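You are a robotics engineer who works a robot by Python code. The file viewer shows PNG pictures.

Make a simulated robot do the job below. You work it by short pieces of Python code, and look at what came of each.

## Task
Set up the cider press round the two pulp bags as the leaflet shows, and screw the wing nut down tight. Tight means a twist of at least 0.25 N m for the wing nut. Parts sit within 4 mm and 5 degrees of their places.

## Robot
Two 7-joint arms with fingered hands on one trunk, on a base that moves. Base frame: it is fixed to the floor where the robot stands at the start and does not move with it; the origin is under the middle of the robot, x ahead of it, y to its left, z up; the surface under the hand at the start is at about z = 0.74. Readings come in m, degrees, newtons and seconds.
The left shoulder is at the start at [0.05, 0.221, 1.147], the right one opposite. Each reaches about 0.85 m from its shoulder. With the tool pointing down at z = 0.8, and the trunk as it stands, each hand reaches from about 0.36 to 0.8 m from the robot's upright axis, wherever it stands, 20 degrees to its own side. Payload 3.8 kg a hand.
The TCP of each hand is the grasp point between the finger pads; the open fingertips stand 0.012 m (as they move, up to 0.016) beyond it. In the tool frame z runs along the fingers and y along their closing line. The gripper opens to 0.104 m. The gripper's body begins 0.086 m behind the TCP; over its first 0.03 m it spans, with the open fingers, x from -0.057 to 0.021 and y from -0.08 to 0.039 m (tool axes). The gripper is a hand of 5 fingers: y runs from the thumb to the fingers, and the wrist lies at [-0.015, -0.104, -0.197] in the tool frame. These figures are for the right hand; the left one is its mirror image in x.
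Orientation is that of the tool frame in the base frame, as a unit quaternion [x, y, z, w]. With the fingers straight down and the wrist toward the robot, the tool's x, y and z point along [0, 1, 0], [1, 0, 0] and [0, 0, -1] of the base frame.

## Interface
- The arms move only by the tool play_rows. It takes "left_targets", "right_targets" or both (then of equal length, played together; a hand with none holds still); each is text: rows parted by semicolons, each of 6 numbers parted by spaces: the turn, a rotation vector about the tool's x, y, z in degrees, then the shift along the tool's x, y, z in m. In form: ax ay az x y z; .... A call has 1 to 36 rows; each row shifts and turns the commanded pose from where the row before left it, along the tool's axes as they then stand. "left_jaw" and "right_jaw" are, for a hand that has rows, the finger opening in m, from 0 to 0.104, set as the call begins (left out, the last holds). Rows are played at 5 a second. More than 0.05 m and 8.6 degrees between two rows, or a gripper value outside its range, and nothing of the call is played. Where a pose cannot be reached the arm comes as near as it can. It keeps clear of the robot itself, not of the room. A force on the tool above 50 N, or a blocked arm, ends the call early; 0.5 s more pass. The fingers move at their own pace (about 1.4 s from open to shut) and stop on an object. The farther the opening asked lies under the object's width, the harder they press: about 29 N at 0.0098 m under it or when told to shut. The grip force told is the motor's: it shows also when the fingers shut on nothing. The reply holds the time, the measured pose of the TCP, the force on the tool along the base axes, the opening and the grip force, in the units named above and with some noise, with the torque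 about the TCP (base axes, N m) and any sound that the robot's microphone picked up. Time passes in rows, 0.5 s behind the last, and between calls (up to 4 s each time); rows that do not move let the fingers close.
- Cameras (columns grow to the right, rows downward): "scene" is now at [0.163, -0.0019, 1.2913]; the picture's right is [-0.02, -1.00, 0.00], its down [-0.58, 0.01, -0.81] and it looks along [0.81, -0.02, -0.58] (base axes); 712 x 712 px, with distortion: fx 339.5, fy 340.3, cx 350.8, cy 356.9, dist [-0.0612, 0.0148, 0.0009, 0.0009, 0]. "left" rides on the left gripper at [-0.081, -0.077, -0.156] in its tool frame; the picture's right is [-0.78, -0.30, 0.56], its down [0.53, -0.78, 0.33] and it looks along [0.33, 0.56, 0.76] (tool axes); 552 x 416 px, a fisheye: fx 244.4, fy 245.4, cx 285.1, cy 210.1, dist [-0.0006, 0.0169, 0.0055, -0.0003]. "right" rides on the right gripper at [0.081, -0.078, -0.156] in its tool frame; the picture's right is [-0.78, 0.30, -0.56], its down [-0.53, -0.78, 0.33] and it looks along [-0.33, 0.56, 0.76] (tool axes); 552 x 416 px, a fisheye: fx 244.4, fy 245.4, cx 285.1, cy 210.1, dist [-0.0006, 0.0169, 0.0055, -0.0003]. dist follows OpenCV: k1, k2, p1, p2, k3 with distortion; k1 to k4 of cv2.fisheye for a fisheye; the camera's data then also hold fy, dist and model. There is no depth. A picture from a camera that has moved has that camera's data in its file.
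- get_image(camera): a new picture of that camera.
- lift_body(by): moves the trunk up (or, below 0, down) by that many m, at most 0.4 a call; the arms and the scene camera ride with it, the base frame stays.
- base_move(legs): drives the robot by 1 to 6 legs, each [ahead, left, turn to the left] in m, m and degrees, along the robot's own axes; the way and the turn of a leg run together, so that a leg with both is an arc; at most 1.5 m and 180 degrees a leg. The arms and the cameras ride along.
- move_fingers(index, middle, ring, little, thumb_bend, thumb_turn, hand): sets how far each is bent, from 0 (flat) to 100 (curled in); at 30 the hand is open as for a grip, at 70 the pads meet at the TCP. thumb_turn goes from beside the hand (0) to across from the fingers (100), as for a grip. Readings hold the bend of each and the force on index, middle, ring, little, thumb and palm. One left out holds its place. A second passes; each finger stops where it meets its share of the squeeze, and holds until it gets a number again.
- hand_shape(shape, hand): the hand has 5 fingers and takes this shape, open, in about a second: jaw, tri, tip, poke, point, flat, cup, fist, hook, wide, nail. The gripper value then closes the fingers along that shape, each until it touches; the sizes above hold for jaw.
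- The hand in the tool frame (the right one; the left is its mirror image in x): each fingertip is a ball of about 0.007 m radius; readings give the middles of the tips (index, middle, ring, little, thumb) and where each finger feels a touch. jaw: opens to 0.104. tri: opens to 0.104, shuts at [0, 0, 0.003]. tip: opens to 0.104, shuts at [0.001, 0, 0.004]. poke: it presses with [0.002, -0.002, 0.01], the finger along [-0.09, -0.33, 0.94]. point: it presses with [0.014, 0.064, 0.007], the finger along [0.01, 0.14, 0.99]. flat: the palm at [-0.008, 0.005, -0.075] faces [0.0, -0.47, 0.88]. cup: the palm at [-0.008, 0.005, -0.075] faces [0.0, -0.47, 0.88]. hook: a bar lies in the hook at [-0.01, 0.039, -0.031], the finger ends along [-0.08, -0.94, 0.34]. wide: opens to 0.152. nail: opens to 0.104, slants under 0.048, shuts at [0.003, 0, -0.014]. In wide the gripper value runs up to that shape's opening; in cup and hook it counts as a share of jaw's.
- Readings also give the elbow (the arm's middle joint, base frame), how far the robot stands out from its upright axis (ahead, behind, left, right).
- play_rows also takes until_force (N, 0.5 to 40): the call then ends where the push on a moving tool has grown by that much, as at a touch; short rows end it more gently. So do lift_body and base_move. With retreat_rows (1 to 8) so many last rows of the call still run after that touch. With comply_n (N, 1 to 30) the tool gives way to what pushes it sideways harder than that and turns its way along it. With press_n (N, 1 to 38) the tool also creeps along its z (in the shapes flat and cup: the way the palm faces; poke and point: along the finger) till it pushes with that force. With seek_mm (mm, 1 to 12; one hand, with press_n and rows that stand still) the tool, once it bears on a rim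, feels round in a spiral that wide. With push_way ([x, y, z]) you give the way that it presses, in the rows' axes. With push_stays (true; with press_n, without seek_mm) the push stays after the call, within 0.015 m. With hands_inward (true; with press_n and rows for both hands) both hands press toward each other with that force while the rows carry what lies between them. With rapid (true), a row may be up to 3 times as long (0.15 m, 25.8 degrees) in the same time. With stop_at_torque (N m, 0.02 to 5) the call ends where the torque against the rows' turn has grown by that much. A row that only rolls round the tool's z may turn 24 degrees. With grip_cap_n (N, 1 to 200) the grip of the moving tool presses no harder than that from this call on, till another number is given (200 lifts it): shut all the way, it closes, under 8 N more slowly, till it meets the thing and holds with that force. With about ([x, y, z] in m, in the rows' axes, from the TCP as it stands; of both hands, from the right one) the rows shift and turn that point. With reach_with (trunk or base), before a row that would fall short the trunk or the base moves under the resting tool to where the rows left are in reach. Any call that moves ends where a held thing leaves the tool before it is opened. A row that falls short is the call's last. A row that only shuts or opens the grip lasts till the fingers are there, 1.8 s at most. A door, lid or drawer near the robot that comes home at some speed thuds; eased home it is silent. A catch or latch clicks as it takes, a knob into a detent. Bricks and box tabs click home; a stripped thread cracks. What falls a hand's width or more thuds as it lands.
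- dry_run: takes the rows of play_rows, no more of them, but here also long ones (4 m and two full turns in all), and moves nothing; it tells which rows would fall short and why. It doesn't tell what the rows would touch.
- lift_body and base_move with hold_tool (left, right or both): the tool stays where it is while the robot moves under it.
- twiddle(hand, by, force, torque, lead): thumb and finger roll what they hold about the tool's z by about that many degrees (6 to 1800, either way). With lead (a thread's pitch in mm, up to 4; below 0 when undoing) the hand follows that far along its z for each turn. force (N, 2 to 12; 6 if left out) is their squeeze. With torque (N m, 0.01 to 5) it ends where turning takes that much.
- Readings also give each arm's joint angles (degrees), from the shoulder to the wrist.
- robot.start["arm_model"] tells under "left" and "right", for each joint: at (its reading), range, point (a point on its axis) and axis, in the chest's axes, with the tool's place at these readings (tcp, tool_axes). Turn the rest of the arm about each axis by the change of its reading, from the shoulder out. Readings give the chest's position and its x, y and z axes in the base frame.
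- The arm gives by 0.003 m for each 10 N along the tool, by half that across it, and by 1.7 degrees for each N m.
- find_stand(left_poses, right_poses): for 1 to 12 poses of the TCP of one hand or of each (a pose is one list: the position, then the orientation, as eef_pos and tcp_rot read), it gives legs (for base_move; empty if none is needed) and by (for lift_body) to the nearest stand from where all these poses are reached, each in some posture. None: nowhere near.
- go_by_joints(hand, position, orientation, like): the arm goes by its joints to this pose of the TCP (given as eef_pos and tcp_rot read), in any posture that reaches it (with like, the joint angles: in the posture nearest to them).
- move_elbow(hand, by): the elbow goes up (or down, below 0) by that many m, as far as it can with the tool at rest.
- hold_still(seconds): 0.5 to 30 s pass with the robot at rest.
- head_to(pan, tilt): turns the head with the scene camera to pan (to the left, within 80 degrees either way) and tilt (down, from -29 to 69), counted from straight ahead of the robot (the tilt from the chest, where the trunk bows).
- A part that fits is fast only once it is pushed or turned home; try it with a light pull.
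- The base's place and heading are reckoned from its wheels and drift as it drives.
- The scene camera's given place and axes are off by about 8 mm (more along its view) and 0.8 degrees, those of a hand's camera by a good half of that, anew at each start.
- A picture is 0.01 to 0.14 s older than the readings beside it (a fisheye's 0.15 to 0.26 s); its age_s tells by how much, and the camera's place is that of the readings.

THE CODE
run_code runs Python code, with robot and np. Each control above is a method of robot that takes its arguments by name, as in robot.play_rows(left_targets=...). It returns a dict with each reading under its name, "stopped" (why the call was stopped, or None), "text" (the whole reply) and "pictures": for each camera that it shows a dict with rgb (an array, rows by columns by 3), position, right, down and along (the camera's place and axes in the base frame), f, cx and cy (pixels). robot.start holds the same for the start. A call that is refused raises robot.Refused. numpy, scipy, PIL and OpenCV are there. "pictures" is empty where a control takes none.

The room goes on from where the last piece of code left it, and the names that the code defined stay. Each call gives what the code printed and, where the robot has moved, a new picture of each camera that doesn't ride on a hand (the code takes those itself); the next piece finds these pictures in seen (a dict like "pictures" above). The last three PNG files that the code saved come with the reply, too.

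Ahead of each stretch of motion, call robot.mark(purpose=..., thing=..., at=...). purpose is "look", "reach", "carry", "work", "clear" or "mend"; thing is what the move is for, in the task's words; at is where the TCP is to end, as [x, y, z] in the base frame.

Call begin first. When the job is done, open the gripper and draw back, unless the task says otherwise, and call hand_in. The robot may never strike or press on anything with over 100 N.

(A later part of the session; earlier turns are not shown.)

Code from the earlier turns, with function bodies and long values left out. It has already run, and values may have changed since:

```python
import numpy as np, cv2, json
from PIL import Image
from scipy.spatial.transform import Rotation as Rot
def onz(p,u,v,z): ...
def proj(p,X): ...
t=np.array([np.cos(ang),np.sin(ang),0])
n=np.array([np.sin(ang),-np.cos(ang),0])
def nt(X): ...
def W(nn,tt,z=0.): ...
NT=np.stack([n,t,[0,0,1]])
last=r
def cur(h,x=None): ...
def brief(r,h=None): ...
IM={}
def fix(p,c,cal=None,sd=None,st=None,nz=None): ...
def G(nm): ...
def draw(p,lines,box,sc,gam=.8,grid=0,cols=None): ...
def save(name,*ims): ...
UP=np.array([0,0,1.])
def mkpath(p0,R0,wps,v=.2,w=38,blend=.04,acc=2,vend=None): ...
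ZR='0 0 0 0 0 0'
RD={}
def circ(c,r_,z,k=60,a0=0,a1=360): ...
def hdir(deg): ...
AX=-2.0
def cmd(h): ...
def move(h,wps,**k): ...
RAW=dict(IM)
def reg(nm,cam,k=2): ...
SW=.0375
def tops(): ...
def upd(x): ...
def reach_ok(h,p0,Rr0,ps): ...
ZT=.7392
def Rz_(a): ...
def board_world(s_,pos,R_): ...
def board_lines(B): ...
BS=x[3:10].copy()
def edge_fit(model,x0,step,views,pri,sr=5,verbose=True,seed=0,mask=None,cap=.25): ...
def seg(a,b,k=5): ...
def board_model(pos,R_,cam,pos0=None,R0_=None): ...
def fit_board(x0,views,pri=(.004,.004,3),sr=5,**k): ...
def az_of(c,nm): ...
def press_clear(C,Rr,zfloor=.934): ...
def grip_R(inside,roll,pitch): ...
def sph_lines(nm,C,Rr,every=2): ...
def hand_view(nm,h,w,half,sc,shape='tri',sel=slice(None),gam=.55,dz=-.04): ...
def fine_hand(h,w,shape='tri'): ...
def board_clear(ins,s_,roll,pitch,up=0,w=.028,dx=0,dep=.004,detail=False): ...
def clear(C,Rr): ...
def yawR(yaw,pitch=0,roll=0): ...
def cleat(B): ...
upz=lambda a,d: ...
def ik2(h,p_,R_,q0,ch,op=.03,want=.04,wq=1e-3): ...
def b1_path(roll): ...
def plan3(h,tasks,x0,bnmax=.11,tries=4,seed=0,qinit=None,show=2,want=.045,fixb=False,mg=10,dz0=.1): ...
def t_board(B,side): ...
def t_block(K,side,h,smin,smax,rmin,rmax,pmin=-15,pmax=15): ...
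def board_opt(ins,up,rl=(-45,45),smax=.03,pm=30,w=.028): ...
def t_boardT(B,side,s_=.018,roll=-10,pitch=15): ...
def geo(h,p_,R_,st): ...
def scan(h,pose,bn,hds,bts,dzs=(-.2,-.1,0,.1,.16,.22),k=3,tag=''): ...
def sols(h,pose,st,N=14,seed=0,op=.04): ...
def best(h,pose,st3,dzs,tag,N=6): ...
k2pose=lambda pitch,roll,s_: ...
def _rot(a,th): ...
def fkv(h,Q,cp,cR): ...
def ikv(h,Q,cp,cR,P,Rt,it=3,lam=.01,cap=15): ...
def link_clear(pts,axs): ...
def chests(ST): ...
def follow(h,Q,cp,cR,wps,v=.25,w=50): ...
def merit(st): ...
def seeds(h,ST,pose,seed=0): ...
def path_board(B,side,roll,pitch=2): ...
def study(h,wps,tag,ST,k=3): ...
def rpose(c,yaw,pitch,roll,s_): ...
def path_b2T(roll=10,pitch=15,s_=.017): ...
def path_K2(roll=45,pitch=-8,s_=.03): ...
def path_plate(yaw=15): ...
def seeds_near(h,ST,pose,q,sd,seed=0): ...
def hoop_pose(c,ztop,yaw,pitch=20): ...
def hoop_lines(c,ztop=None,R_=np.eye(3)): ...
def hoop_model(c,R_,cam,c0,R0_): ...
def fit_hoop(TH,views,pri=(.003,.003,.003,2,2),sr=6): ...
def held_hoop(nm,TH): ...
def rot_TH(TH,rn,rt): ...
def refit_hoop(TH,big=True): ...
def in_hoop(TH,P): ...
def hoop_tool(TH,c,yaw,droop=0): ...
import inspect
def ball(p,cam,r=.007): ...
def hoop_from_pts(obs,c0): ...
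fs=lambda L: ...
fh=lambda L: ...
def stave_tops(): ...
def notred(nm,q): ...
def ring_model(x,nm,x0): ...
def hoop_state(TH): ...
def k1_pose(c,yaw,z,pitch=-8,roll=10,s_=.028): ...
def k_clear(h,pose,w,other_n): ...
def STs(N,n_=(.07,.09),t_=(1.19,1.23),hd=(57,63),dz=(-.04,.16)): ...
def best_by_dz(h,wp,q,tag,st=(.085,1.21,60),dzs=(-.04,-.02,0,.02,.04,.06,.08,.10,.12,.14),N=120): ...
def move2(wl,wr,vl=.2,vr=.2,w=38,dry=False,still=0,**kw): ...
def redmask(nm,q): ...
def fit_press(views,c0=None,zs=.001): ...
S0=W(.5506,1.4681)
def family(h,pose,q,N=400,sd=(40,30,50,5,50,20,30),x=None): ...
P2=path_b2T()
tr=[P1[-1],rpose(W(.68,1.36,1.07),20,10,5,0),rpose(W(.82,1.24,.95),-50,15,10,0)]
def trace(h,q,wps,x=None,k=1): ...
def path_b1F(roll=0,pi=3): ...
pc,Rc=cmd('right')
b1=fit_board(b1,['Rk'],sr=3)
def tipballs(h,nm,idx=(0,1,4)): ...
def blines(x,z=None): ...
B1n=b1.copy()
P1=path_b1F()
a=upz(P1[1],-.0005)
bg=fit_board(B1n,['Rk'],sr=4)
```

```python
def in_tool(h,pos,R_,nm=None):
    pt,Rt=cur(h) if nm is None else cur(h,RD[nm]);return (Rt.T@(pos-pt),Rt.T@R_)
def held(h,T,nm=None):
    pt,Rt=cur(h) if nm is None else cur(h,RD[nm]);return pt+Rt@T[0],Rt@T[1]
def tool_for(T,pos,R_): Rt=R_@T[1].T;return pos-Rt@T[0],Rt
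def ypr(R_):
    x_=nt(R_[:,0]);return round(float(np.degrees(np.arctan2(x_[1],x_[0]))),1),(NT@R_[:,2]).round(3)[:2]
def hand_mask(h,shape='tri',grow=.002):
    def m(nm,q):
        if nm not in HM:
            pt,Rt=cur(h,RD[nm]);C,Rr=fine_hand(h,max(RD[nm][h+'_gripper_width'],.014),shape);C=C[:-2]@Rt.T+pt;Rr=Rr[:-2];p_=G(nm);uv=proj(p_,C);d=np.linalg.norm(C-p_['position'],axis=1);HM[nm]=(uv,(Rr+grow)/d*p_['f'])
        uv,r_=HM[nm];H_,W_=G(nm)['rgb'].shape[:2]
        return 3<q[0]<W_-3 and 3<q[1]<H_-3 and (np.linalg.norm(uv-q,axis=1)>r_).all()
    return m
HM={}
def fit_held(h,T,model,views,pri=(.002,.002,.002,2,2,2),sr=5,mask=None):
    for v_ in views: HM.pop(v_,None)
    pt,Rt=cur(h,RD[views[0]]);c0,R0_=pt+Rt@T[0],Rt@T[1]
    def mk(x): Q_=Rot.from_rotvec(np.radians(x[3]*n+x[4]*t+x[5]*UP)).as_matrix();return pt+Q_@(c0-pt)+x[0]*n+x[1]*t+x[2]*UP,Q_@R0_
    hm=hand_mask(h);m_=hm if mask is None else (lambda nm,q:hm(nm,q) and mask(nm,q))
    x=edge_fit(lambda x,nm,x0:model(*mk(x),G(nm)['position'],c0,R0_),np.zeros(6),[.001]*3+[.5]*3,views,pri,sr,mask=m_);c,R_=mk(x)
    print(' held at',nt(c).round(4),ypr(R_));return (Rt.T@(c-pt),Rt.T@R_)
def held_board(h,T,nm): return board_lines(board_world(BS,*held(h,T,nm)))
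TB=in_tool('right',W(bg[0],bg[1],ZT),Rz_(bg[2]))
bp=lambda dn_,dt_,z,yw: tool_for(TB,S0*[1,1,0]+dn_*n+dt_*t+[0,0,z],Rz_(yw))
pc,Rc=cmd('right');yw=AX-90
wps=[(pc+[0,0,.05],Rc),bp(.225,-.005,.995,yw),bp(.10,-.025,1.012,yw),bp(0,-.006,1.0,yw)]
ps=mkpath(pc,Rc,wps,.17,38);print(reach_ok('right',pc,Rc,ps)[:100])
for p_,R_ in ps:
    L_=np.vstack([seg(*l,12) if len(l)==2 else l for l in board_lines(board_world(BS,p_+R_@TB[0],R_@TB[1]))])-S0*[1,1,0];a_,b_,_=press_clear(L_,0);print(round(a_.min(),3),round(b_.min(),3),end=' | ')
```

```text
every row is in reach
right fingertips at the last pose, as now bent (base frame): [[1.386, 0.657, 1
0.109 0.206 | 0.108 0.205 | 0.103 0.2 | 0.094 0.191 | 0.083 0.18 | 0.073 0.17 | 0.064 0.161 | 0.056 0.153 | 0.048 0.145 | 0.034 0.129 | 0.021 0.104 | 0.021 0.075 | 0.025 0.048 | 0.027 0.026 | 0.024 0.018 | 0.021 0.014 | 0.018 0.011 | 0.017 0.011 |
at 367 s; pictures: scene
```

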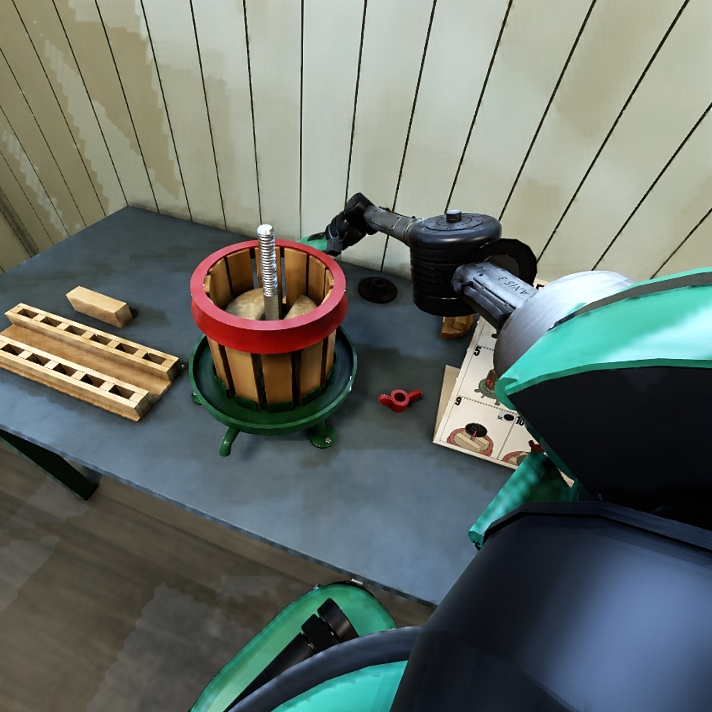

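```python
robot.mark(purpose='carry',thing='half-board 1',at=[float(v) for v in bp(0,0,.917,yw)[0]])
move('right',wps,v=.17,still=1)
reg('Rk','right');reg('Pk','scene')
TB2=fit_held('right',TB,board_model,['Rk'],sr=6);TB2=fit_held('right',TB2,board_model,['Rk','Pk'],sr=4)
ls=held_board('right',TB2,'Rk')+hoop_lines(S0,.983)[:2]+[circ(S0,.0085,1.054)]
save('a.png',draw(G('Rk'),ls,(130,110,430,400),3),draw(G('Pk'),ls,(180,170,380,360),5))
```

```text
t 371.4 stopped None base [0.0747 1.2168] 58.1 chest [0.9121, 0.8233, 1.1438]
right nt [0.5468 1.4175 1.0395] F [0.1, 0.2, -0.9] M [-0.01, 0.0, 0.01] w 0.0181 g 12.3 [5.7, 4.7, 0.1, 0.0, 10.5, 0.0] q [113.8, 95.9, -86.3, 128.4, 97.9, -65.7, 4.2]
  * right_touch [[0.0093, 0.011, 0.0041], [-0.0077, 0.0112, 0.0029], None, None, [0.001, -0.0131, 0.0033]]
  * right joints allow a turn about the tool's z of [160.0, -180.0]
   off target mm [-2.8 -1.2  2.7] deg 0.18
edge_fit ['Rk'] [-0.0005 -0.0011  0.0014  0.3256 -0.7971 -0.3389] score 60.1 of 191
 held at [0.548  1.46   1.0043] (-93.0, array([-0.011, -0.006]))
edge_fit ['Rk', 'Pk'] [ 0.0001  0.     -0.0007  0.5265 -0.0138 -0.2053] score 100.4 of 313
 held at [0.5483 1.4603 1.004 ] (-93.2, array([-0.011, -0.015]))
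at 371 s; pictures: scene, a.png
```

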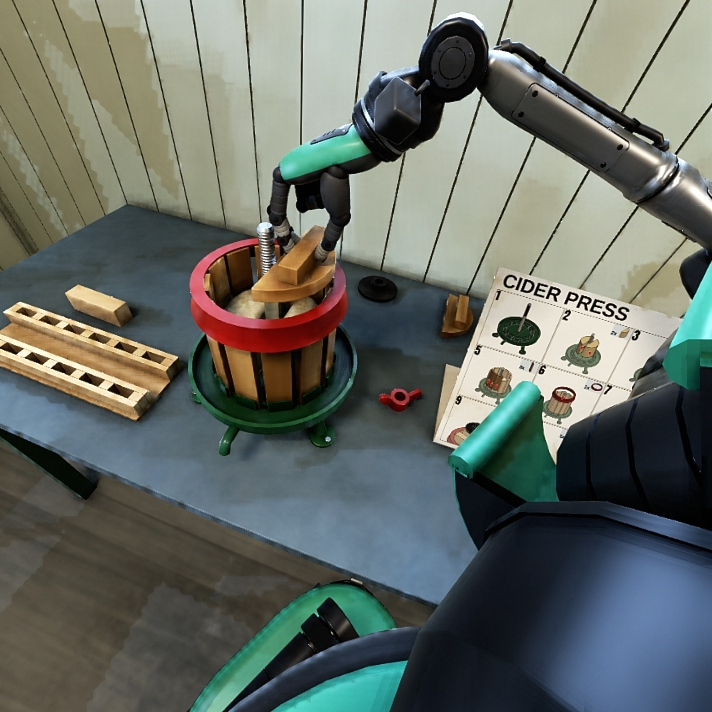

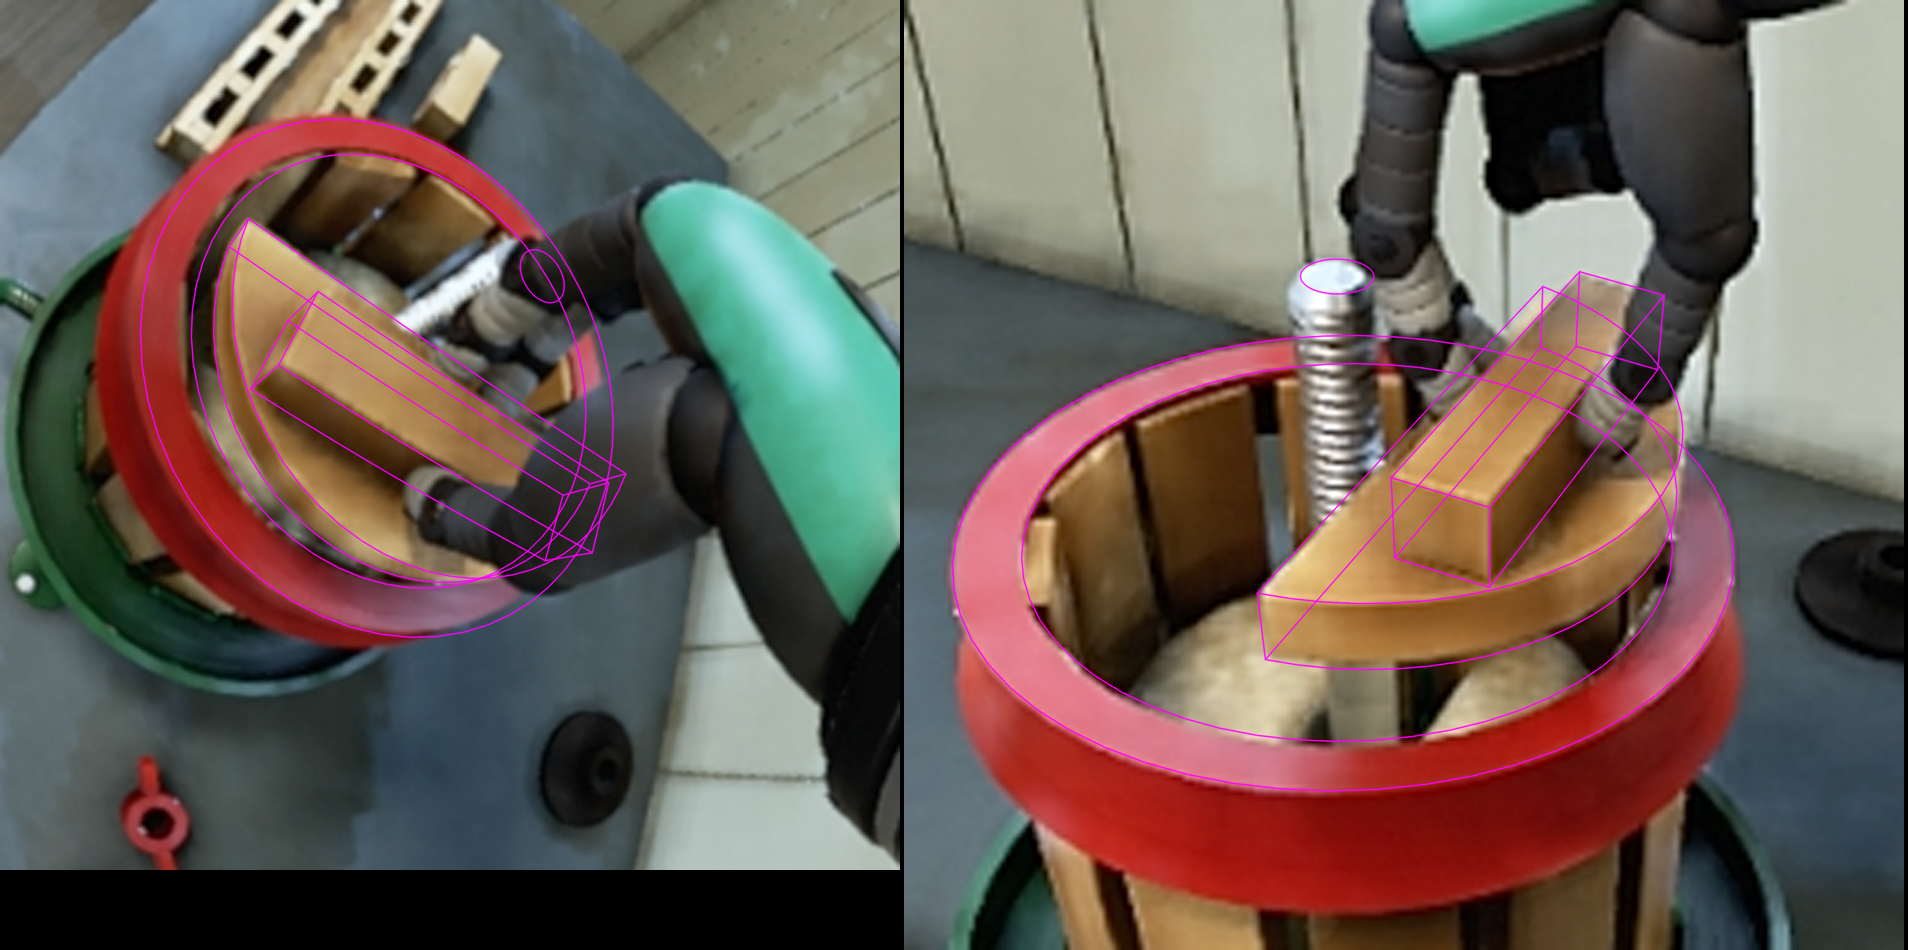

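```python
def rm2(nm,q): return redmask(nm,q) and hand_mask('right')(nm,q)
def fit_press(views,c0=None,zs=.001,mask=None):
    c0=S0*[1,1,0]+[0,0,.983] if c0 is None else c0
    x=edge_fit(lambda x,nm,x0:hoop_model(c0+x[0]*n+x[1]*t+x[2]*UP,np.eye(3),G(nm)['position'],c0,np.eye(3)),np.zeros(3),[.001]*3,views,(.005,.005,zs),5,mask=mask or redmask)
    c=c0+x[0]*n+x[1]*t+x[2]*UP;print(' hoop',nt(c).round(4));return c
for vs in (['Rk'],['Pk'],['Rk','Pk']): cH=fit_press(vs,zs=.002,mask=rm2)
# direction of the press: vertical stave edges seen from outside and inside
def stave_edges(x,nm,x0):
    out=[];cam=G(nm)['position']
    for k in range(12):
        for sg in (-1,1):
            def P(x_,r_): return W(x_[0],x_[1])+hdir(x_[2]+30*k)*r_+hdir(x_[2]+30*k+90)*sg*SW/2
            d=cam-P(x0,.09);d=d*[1,1,0]/np.linalg.norm(d[:2]);cs=d@hdir(x0[2]+30*k)
            if cs>.6: out.append((np.array([P(x,.0955)+[0,0,.85],P(x,.0955)+[0,0,.92]]),1.))
    return out
print(SW,AX)
for vs in (['PB0'],['PB1'],['Pk'],['PA_end']):
    xs=edge_fit(stave_edges,[nt(S0)[0],nt(S0)[1],AX],[.001,.001,.5],vs,(.001,.001,3),4)
ls=[l for l,_ in stave_edges([nt(S0)[0],nt(S0)[1],AX],'Pk',[nt(S0)[0],nt(S0)[1],AX])]+tops()
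save('a.png',draw(G('Pk'),ls,(180,220,380,440),4),draw(G('RB1'),tops(),(0,120,180,340),4))
```

```text
edge_fit ['Rk'] [-0.005   0.0003 -0.0008] score 94.2 of 251
 hoop [0.5456 1.4684 0.9822]
edge_fit ['Pk'] [-0.0017 -0.0011  0.0003] score 76.6 of 203
 hoop [0.5489 1.467  0.9833]
edge_fit ['Rk', 'Pk'] [-0.0041 -0.0012  0.0021] score 167.4 of 454
 hoop [0.5465 1.4669 0.9851]
0.0375 -2.5920538085317593
edge_fit ['PB0'] [ 0.5506  1.4682 -3.1257] score 16.0 of 40
edge_fit ['PB1'] [ 0.5507  1.4682 -3.0095] score 24.3 of 61
edge_fit ['Pk'] [ 0.5507  1.4682 -3.0181] score 24.2 of 61
edge_fit ['PA_end'] [ 0.5508  1.4678 -1.9445] score 14.1 of 37
at 371 s; pictures: a.png
```

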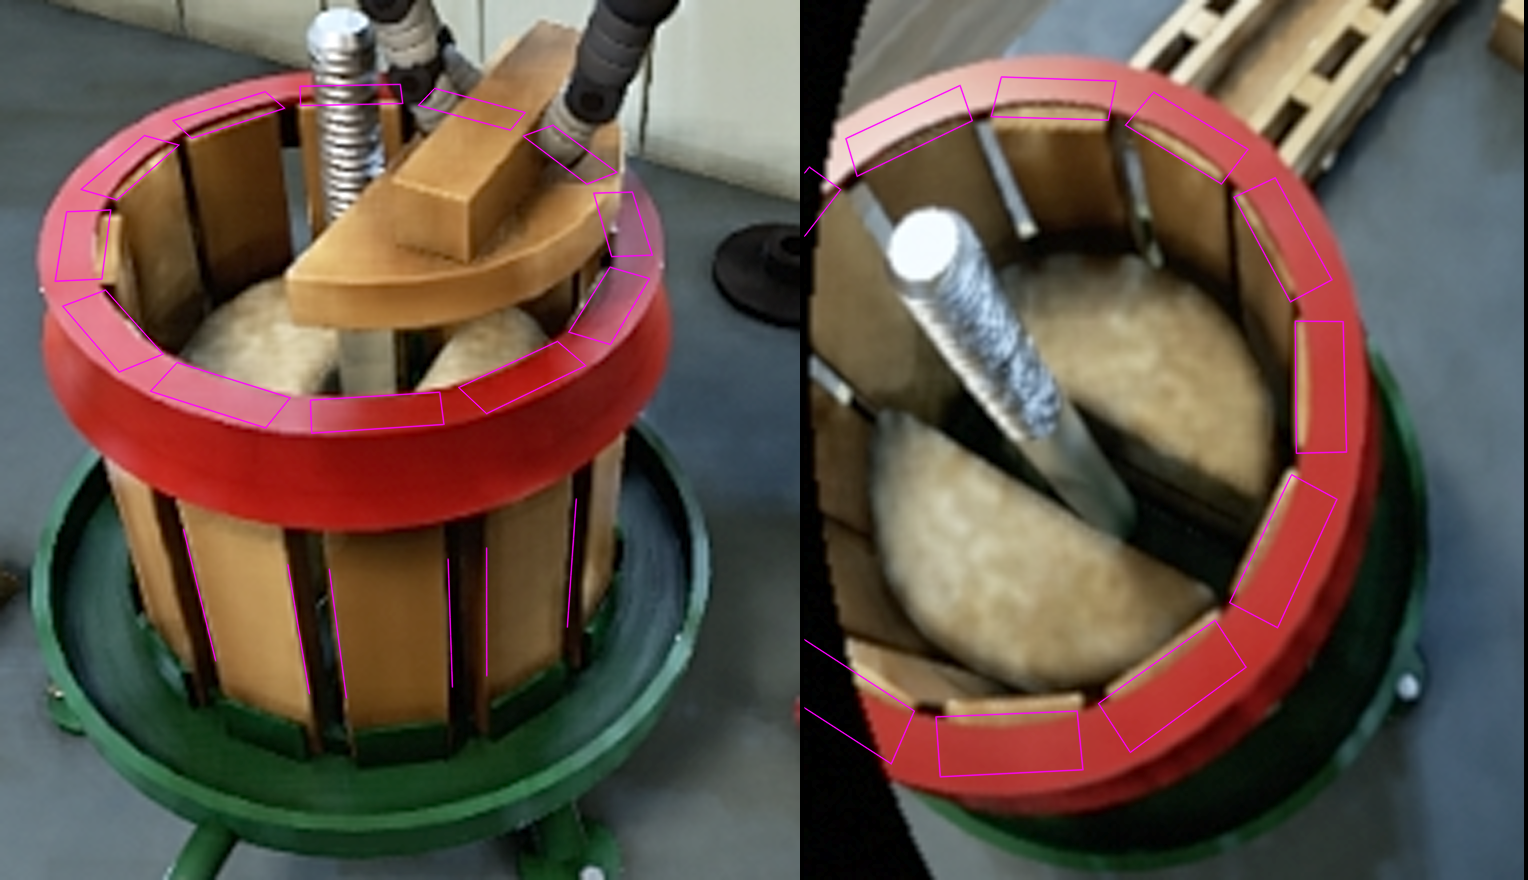

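View /workdir/runs/start0/a.png

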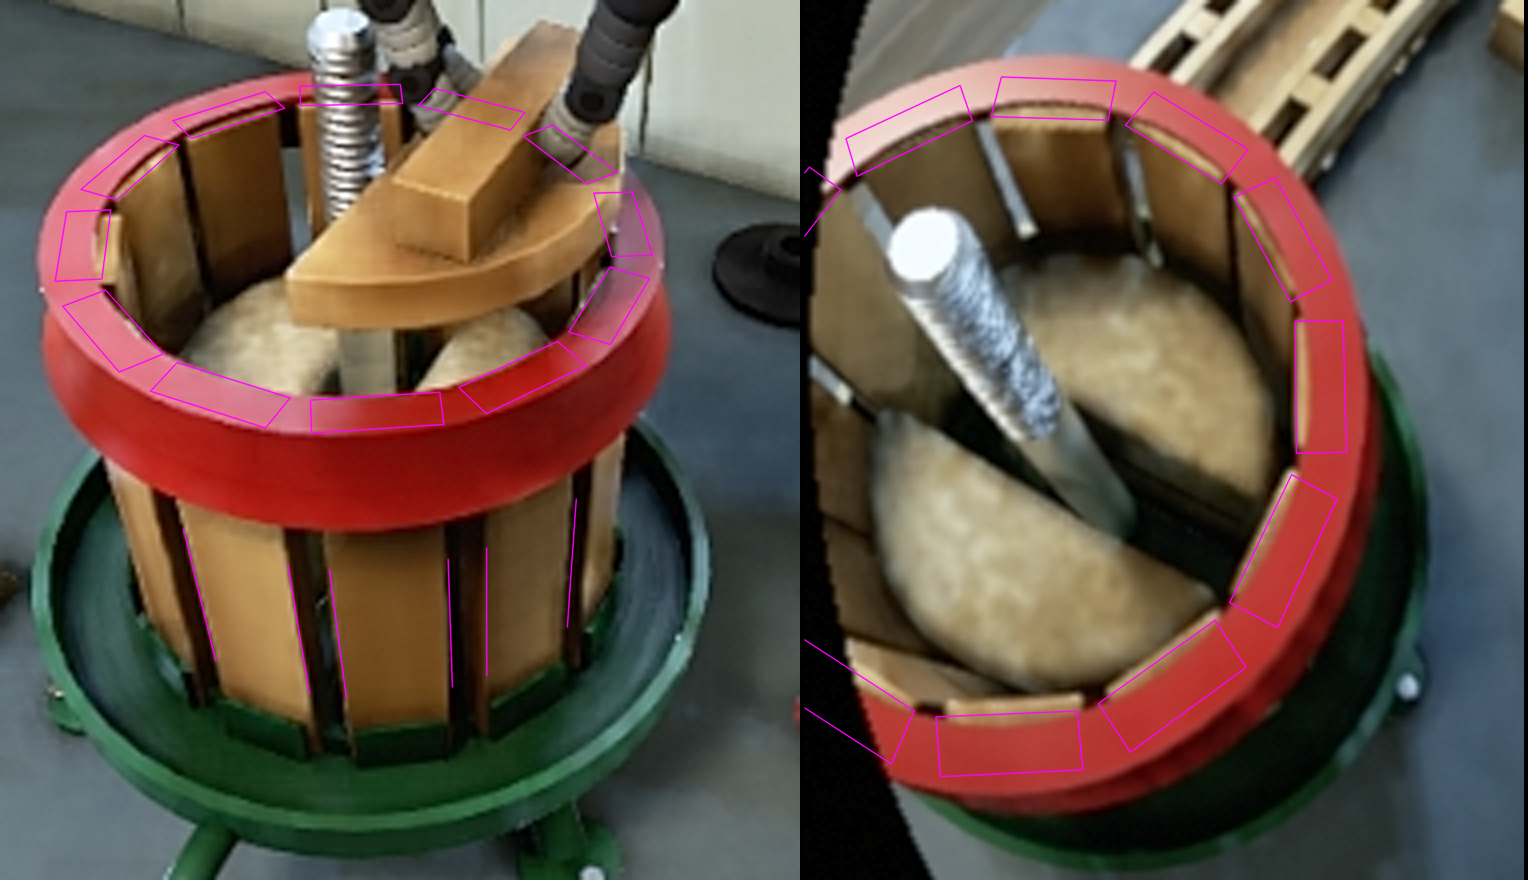

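```python
TBs=fit_held('right',TB2,board_model,['Pk'],pri=(.002,.002,.001,.5,.5,.5),sr=4)
pt,Rt=cur('right');C,Rr=fine_hand('right',.020);Cw=C@Rt.T+pt
ls=[ball(c_,G('Pk')['position'],r_) for c_,r_ in zip(Cw[:-2],Rr[:-2]) if 1][0:26]+[ball(c_,G('Pk')['position'],r_) for c_,r_ in zip(Cw,Rr)][52:69]
save('a.png',draw(G('Pk'),ls,(240,130,370,280),6),draw(G('Pk'),[],(240,130,370,280),6,gam=.6))
```

```text
edge_fit ['Pk'] [ 0.0005  0.0002 -0.0004  0.026   0.0531 -0.0401] score 40.7 of 124
 held at [0.5487 1.4605 1.0036] (-93.2, array([-0.01 , -0.016]))
at 371 s; pictures: a.png
```

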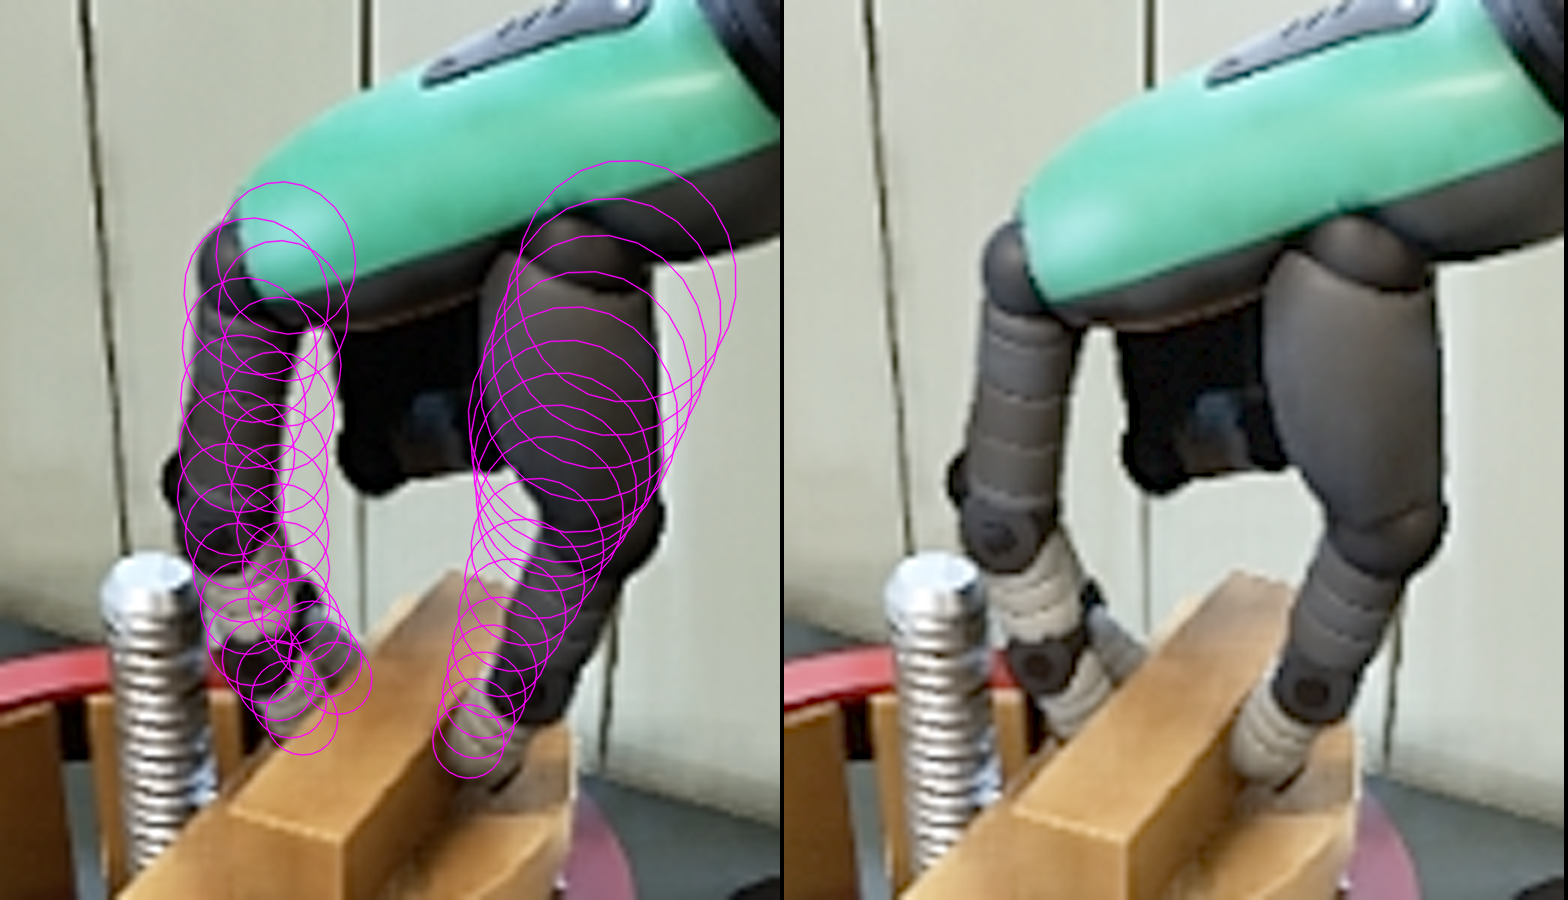

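View /workdir/runs/start0/a.png

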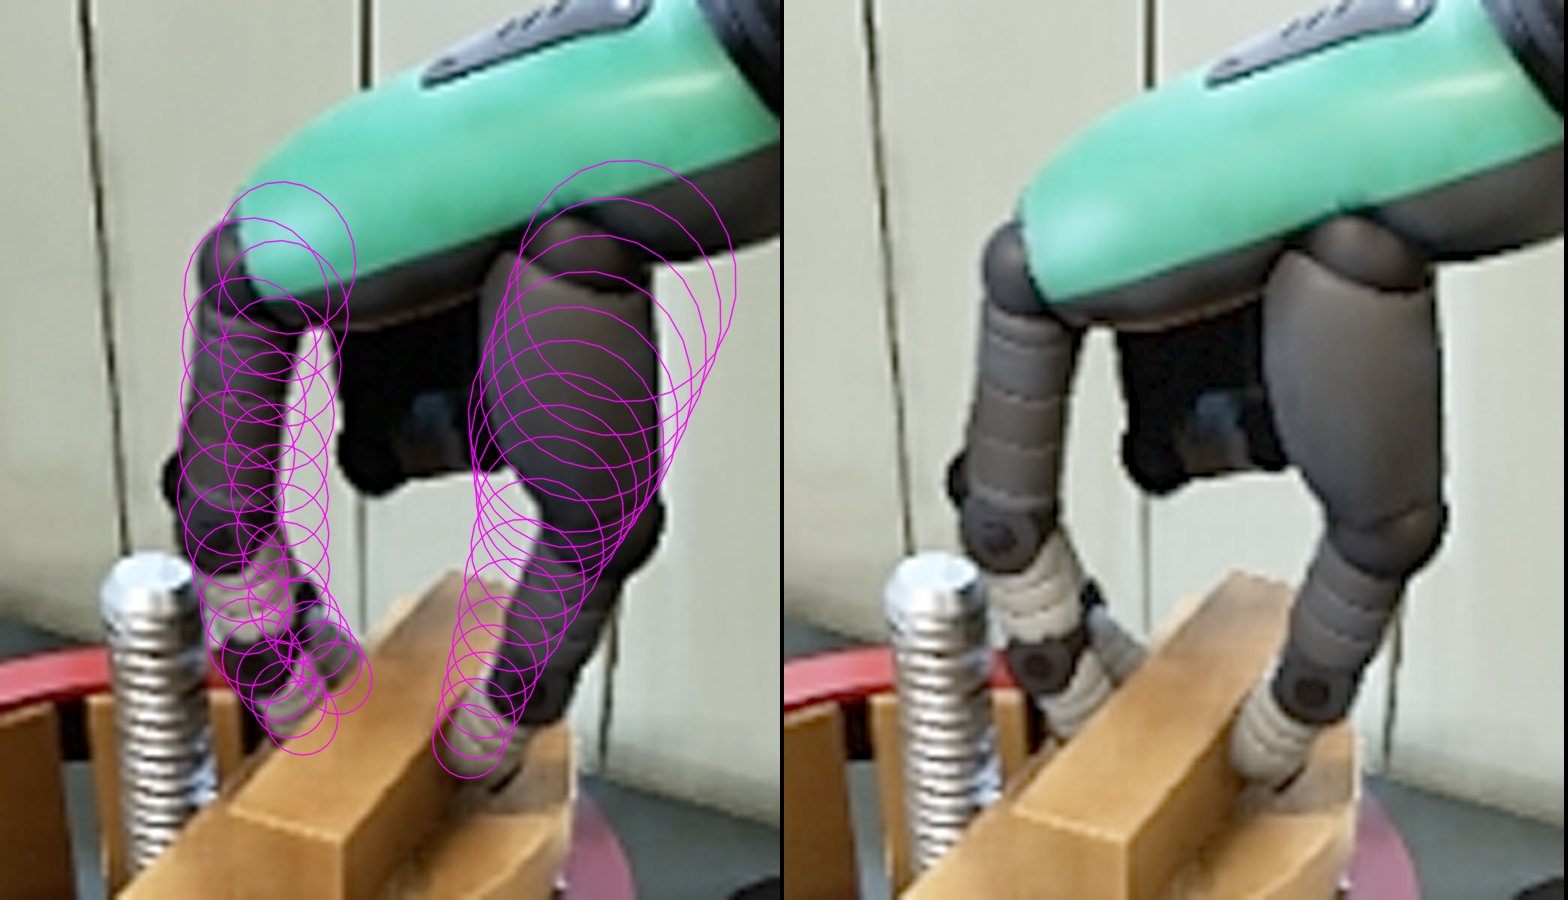

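```python
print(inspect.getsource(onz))
def ray(p_,u,v): 
    a=onz(p_,u,v,p_['position'][2]-1)-p_['position'];a/=np.linalg.norm(a)
    if a@p_['along']<0:a=-a
    return p_['position'],a
def on_tool_x(h,nm,u,v,x_):
    pt,Rt=cur(h,RD[nm]);o,d=ray(G(nm),u,v);o=Rt.T@(o-pt);d=Rt.T@d;return (o+d*(x_-o[0])/d[0])
f6=lambda a,b:(a/6+240-.5,b/6+130-.5)
for nm_,a_,b_,x_ in [('thumb tip',478,745,0),('thumb IP',527,692,0),('IP outer',562,702,0),('thumb MCP',600,530,0),('MCP outer',665,520,0),('thumb meta outer',660,400,0),('CMC',585,255,0),
   ('index tip',295,715,.01),('index DIP',262,665,.011),('DIP outer',222,665,.011),('index PIP',222,530,.012),('PIP outer',177,525,.012),('index MCP',240,265,.014),('MCP outer',198,265,.014),
   ('mid tip',338,665,-.008),('mid DIP',295,600,-.008),('mid PIP outer',162,485,-.007)]:
    print(nm_,on_tool_x('right','Pk',*f6(a_,b_),x_).round(4))
print(last['right_fingertips'],last['right_bend'])
o,d=ray(G('Pk'),*f6(200,500));print(Rt.T@d)
Image.fromarray(draw(G('Rk'),[],(230,150,400,320),6,gam=.5)).save('b.png')
```

```text
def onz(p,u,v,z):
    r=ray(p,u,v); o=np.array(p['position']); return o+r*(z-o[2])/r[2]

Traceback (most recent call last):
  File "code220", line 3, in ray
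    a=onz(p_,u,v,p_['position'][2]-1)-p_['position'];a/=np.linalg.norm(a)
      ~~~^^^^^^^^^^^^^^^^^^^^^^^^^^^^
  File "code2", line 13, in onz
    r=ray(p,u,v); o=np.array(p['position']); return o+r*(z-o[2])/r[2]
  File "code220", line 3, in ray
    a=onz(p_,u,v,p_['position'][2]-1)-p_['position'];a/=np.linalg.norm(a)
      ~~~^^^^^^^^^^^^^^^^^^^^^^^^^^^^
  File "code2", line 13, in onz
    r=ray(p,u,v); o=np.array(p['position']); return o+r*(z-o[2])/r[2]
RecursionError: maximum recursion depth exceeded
at 371 s; pictures: none, as the robot has not moved
```

```python
import linecache,re
def restore(name):
    hits=[]
    for k in sorted([k for k in linecache.cache if re.match(r'code\d+$',k)],key=lambda s:int(s[4:])):
        src=''.join(linecache.cache[k][2])
        import ast
        try: tree=ast.parse(src)
        except Exception: continue
        for nd in tree.body:
            if isinstance(nd,ast.FunctionDef) and nd.name==name: hits.append((k,ast.get_source_segment(src,nd)))
    return hits
hs=restore('ray')
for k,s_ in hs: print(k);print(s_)
exec([s_ for k,s_ in hs if k!='code220'][-1])
# other names I defined since the summary that may have had an earlier meaning
for nm_ in ('ball','held','family','trace','move2','in_tool','tool_for','ypr','hand_mask','fit_held','blines','tipballs','redmask','fit_press','hoop_state','stave_edges','ring_model','notred','k_clear','k1_pose','STs','best_by_dz','stave_tops','held_board'):
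    hs=restore(nm_)
    if len(hs)>1: print(nm_,[k for k,_ in hs])
for nm_ in ('tr','fs','fh','bp','low','obs','ax','piv','el','HM','f6','b1','bg','cH','yw','L','a','b','c','e'):
    hs=restore(nm_)
    if hs: print('VAR shadows',nm_,[k for k,_ in hs])
```

```text
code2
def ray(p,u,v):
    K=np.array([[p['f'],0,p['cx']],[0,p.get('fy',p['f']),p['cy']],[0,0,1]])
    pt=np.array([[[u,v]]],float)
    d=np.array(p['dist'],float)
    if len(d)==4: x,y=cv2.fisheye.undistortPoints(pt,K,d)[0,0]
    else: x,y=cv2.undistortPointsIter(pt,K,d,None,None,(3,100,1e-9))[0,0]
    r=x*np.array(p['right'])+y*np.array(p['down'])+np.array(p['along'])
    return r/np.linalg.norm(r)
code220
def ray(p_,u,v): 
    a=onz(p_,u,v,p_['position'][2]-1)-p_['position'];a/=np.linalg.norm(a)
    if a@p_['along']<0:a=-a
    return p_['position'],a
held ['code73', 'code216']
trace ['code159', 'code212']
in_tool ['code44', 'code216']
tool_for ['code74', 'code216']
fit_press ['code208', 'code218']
at 371 s; pictures: none, as the robot has not moved
```

```python
def on_tool_x(h,nm,u,v,x_):
    pt,Rt=cur(h,RD[nm]);o=Rt.T@(G(nm)['position']-pt);d=Rt.T@ray(G(nm),u,v);return (o+d*(x_-o[0])/d[0])
for nm_,a_,b_,x_ in [('thumb tip',478,745,0),('thumb IP',527,692,0),('IP outer',562,702,0),('thumb MCP',600,530,0),('MCP outer',665,520,0),('thumb meta outer',660,400,0),('CMC',585,255,0),
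   ('index tip',295,715,.01),('index DIP',262,665,.011),('DIP outer',222,665,.011),('index PIP',222,530,.012),('PIP outer',177,525,.012),('index MCP',240,265,.014),('MCP outer',198,265,.014),
   ('mid tip',338,665,-.008),('mid DIP',295,600,-.008),('mid PIP outer',162,485,-.007)]:
    print(nm_,on_tool_x('right','Pk',*f6(a_,b_),x_).round(4))
print(last['right_fingertips'],last['right_bend'])
print(Rt.T@ray(G('Pk'),*f6(200,500)))
Image.fromarray(draw(G('Rk'),[],(230,150,400,320),6,gam=.5)).save('b.png')
```

```text
thumb tip [ 0.     -0.018   0.0031]
thumb IP [ 0.     -0.0267 -0.0115]
IP outer [ 0.     -0.0338 -0.0117]
thumb MCP [ 0.     -0.0364 -0.0474]
MCP outer [ 0.     -0.0479 -0.0527]
thumb meta outer [ 0.     -0.0436 -0.073 ]
CMC [ 0.     -0.0274 -0.0926]
index tip [0.01   0.0166 0.0024]
index DIP [ 0.011   0.0233 -0.0069]
DIP outer [ 0.011   0.0317 -0.0043]
index PIP [ 0.012   0.0312 -0.0326]
PIP outer [ 0.012   0.0403 -0.0309]
index MCP [ 0.014   0.0272 -0.0814]
MCP outer [ 0.014   0.0349 -0.0795]
mid tip [-0.008   0.0155  0.0003]
mid DIP [-0.008   0.0252 -0.0109]
mid PIP outer [-0.007   0.0532 -0.0271]
[[0.01, 0.0164, 0.0031], [-0.0082, 0.0142, 0.004], [-0.0248, -0.004, -0.0656], [-0.0371, -0.0063, -0.0695], [0.0008, -0.0172, 0.0036]] [63.0, 64.0, 100.0, 100.0, 62.0, 100.0]
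[-0.7985  0.3994  0.4505]
at 371 s; pictures: b.png
```

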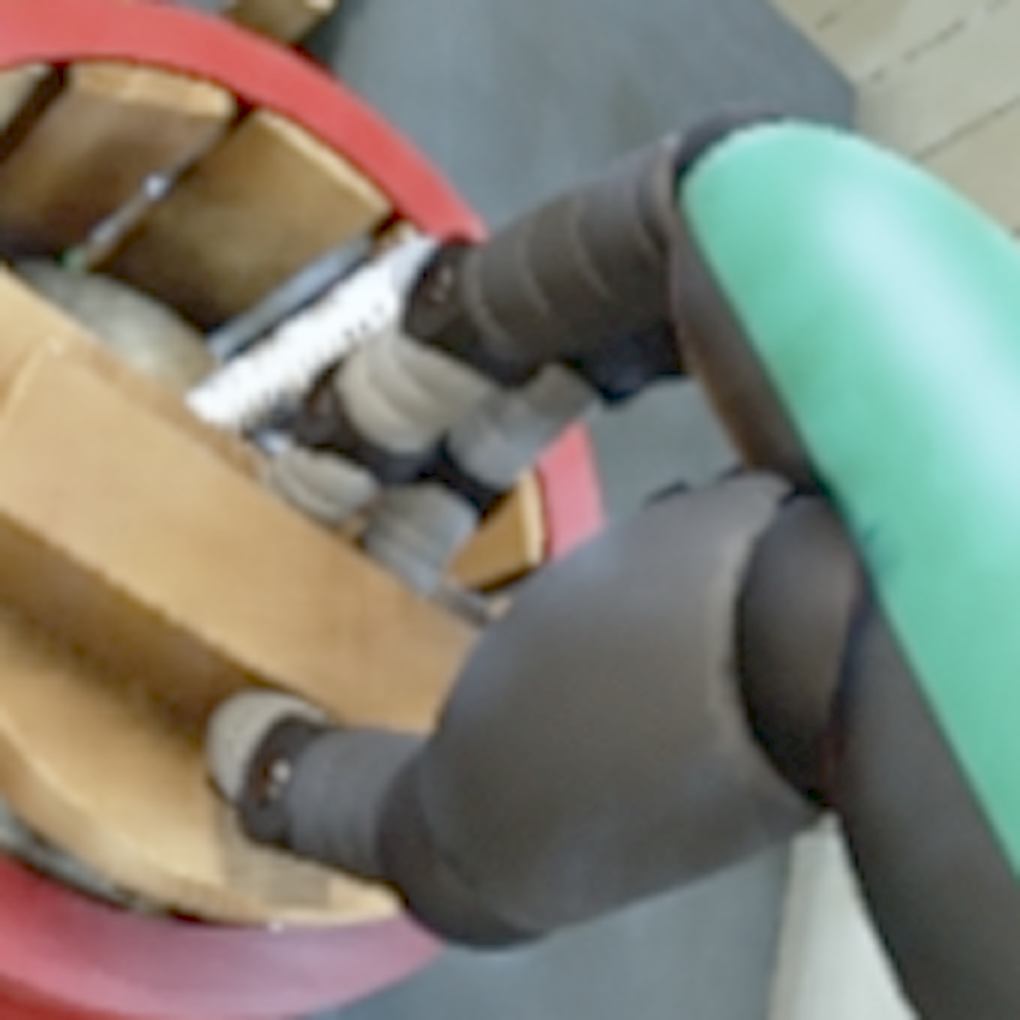

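```python
rows_=[]
for nm,(p_,cam,st_) in IM.items():
    if nm not in RD: continue
    r_=RD[nm]
    for h in ('left','right'):
        if r_.get(h+'_shape')!='tri' or cam==h: continue
        pt_,Rt_=cur(h,r_);q=RAW[nm][0] if nm in RAW else p_;o=Rt_.T@(np.array(q['position'])-pt_);uv=proj(q,pt_)[0];H_,W_=q['rgb'].shape[:2]
        if 30<uv[0]<W_-30 and 30<uv[1]<H_-30 and (pt_-q['position'])@q['along']>0.1:
            rows_.append((nm,h,cam,r_[h+'_gripper_width'],(o*[1 if h=='right' else -1,1,1]/np.linalg.norm(o)).round(2).tolist(),round(float(np.linalg.norm(o)),2)))
print(len(rows_))
for r_ in rows_: print(*r_)
```

```text
22
P4 left scene 0.1023 [0.37, -0.73, -0.57] 0.52
P5 left scene 0.1023 [-0.59, -0.22, -0.78] 0.82
P6 left scene 0.0398 [-0.29, -0.14, -0.95] 0.59
P7 left scene 0.0393 [-0.3, -0.18, -0.94] 0.59
P8 left scene 0.0393 [-0.23, -0.3, -0.93] 0.69
P9 left scene 0.0678 [0.42, -0.73, -0.54] 0.74
P10 left scene 0.0678 [0.42, -0.73, -0.54] 0.74
P11 left scene 0.0773 [0.49, -0.75, -0.45] 0.86
P12 left scene 0.0404 [0.48, -0.74, -0.47] 0.86
P13 left scene 0.0898 [0.54, -0.73, -0.42] 0.88
P14 left scene 0.0352 [0.39, -0.77, -0.5] 0.87
R23 left right 0.0343 [0.69, 0.47, -0.55] 0.38
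P15 left scene 0.0343 [0.82, -0.26, -0.51] 0.67
R24 left right 0.0337 [0.67, 0.44, -0.59] 0.41
P17 left scene 0.0355 [0.37, -0.63, -0.69] 0.63
P18 left scene 0.0105 [0.34, -0.6, -0.73] 0.66
P19 left scene 0.0098 [0.53, -0.43, -0.73] 0.72
Pe left scene 0.0086 [0.32, -0.44, -0.84] 0.7
Pd left scene 0.0051 [-0.57, -0.42, -0.71] 0.7
Pk right scene 0.0181 [0.8, -0.29, -0.53] 0.43
PA_end left scene 0.0582 [0.73, -0.32, -0.6] 0.56
PB1 right scene 0.1022 [0.85, -0.43, -0.3] 0.63
at 371 s; pictures: none, as the robot has not moved
```

```python
def skel(w):
    """right hand, tri; centres and radii"""
    d=(w-.018)/2
    idx=[([.0095,w/2+.0068,.003],.007),([.0105,.0245+d*.9,-.008],.0075),([.012,.031+d*.6,-.033],.0087),([.014,.026,-.080],.0095)]
    mid=[([-.0085,w/2+.0068,.003],.007),([-.008,.0265+d*.9,-.009],.0075),([-.007,.043+d*.5,-.029],.0087),([-.006,.031,-.077],.0095)]
    ring=[([-.025,-.005,-.063],.007),([-.026,-.008,-.046],.0075),([-.026,.016,-.034],.0087),([-.025,.027,-.078],.0095)]
    lit=[([-.037,-.007,-.068],.007),([-.04,-.008,-.052],.0075),([-.042,.013,-.040],.0085),([-.044,.020,-.082],.0095)]
    th=[([0,-w/2-.008,.003],.007),([0,-.0265-d*.9,-.0115],.0078),([0,-.036-d*.55,-.049],.0115),([0,-.030-d*.3,-.068],.016),([0,-.0274,-.0926],.013)]
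    return [idx,mid,ring,lit,th]
def skel_lines(h,nm,which=range(5)):
    r_=RD[nm];pt_,Rt_=cur(h,r_);sx=np.array([1 if h=='right' else -1,1,1]);q=RAW[nm][0] if IM[nm][1]=='scene' else IM[nm][0];q=fix(IM[nm][0],IM[nm][1]);out=[];cols=[]
    cs=[(255,0,255),(0,255,255),(255,255,0),(0,255,0),(255,80,0)]
    for k in which:
        ch=skel(r_[h+'_gripper_width'])[k];Pw=[pt_+Rt_@(np.array(c_)*sx) for c_,_ in ch]
        for P_,(_,rr) in zip(Pw,ch): out.append(ball(P_,q['position'],rr));cols.append(cs[k])
    return q,out,cols,proj(q,pt_+Rt_@[0,0,-.04])[0]
ims=[]
for h,nm,half in (('left','R23',48),('left','R24',48),('right','Pk',60),('right','Rk',80)):
    q,ls,cols,uv=skel_lines(h,nm);x0,y0=(uv-half).astype(int);x0=max(x0,0);y0=max(y0,0);sc=480//half
    ims.append(np.vstack([draw(q,ls,(x0,y0,x0+2*half,y0+2*half),sc,gam=.5,cols=cols)[:960,:960],draw(q,[],(x0,y0,x0+2*half,y0+2*half),sc,gam=.5)[:960,:960]]))
save('a.png',ims[0],ims[1]);save('b.png',ims[2],ims[3])
```

```text
at 371 s; pictures: a.png, b.png
```

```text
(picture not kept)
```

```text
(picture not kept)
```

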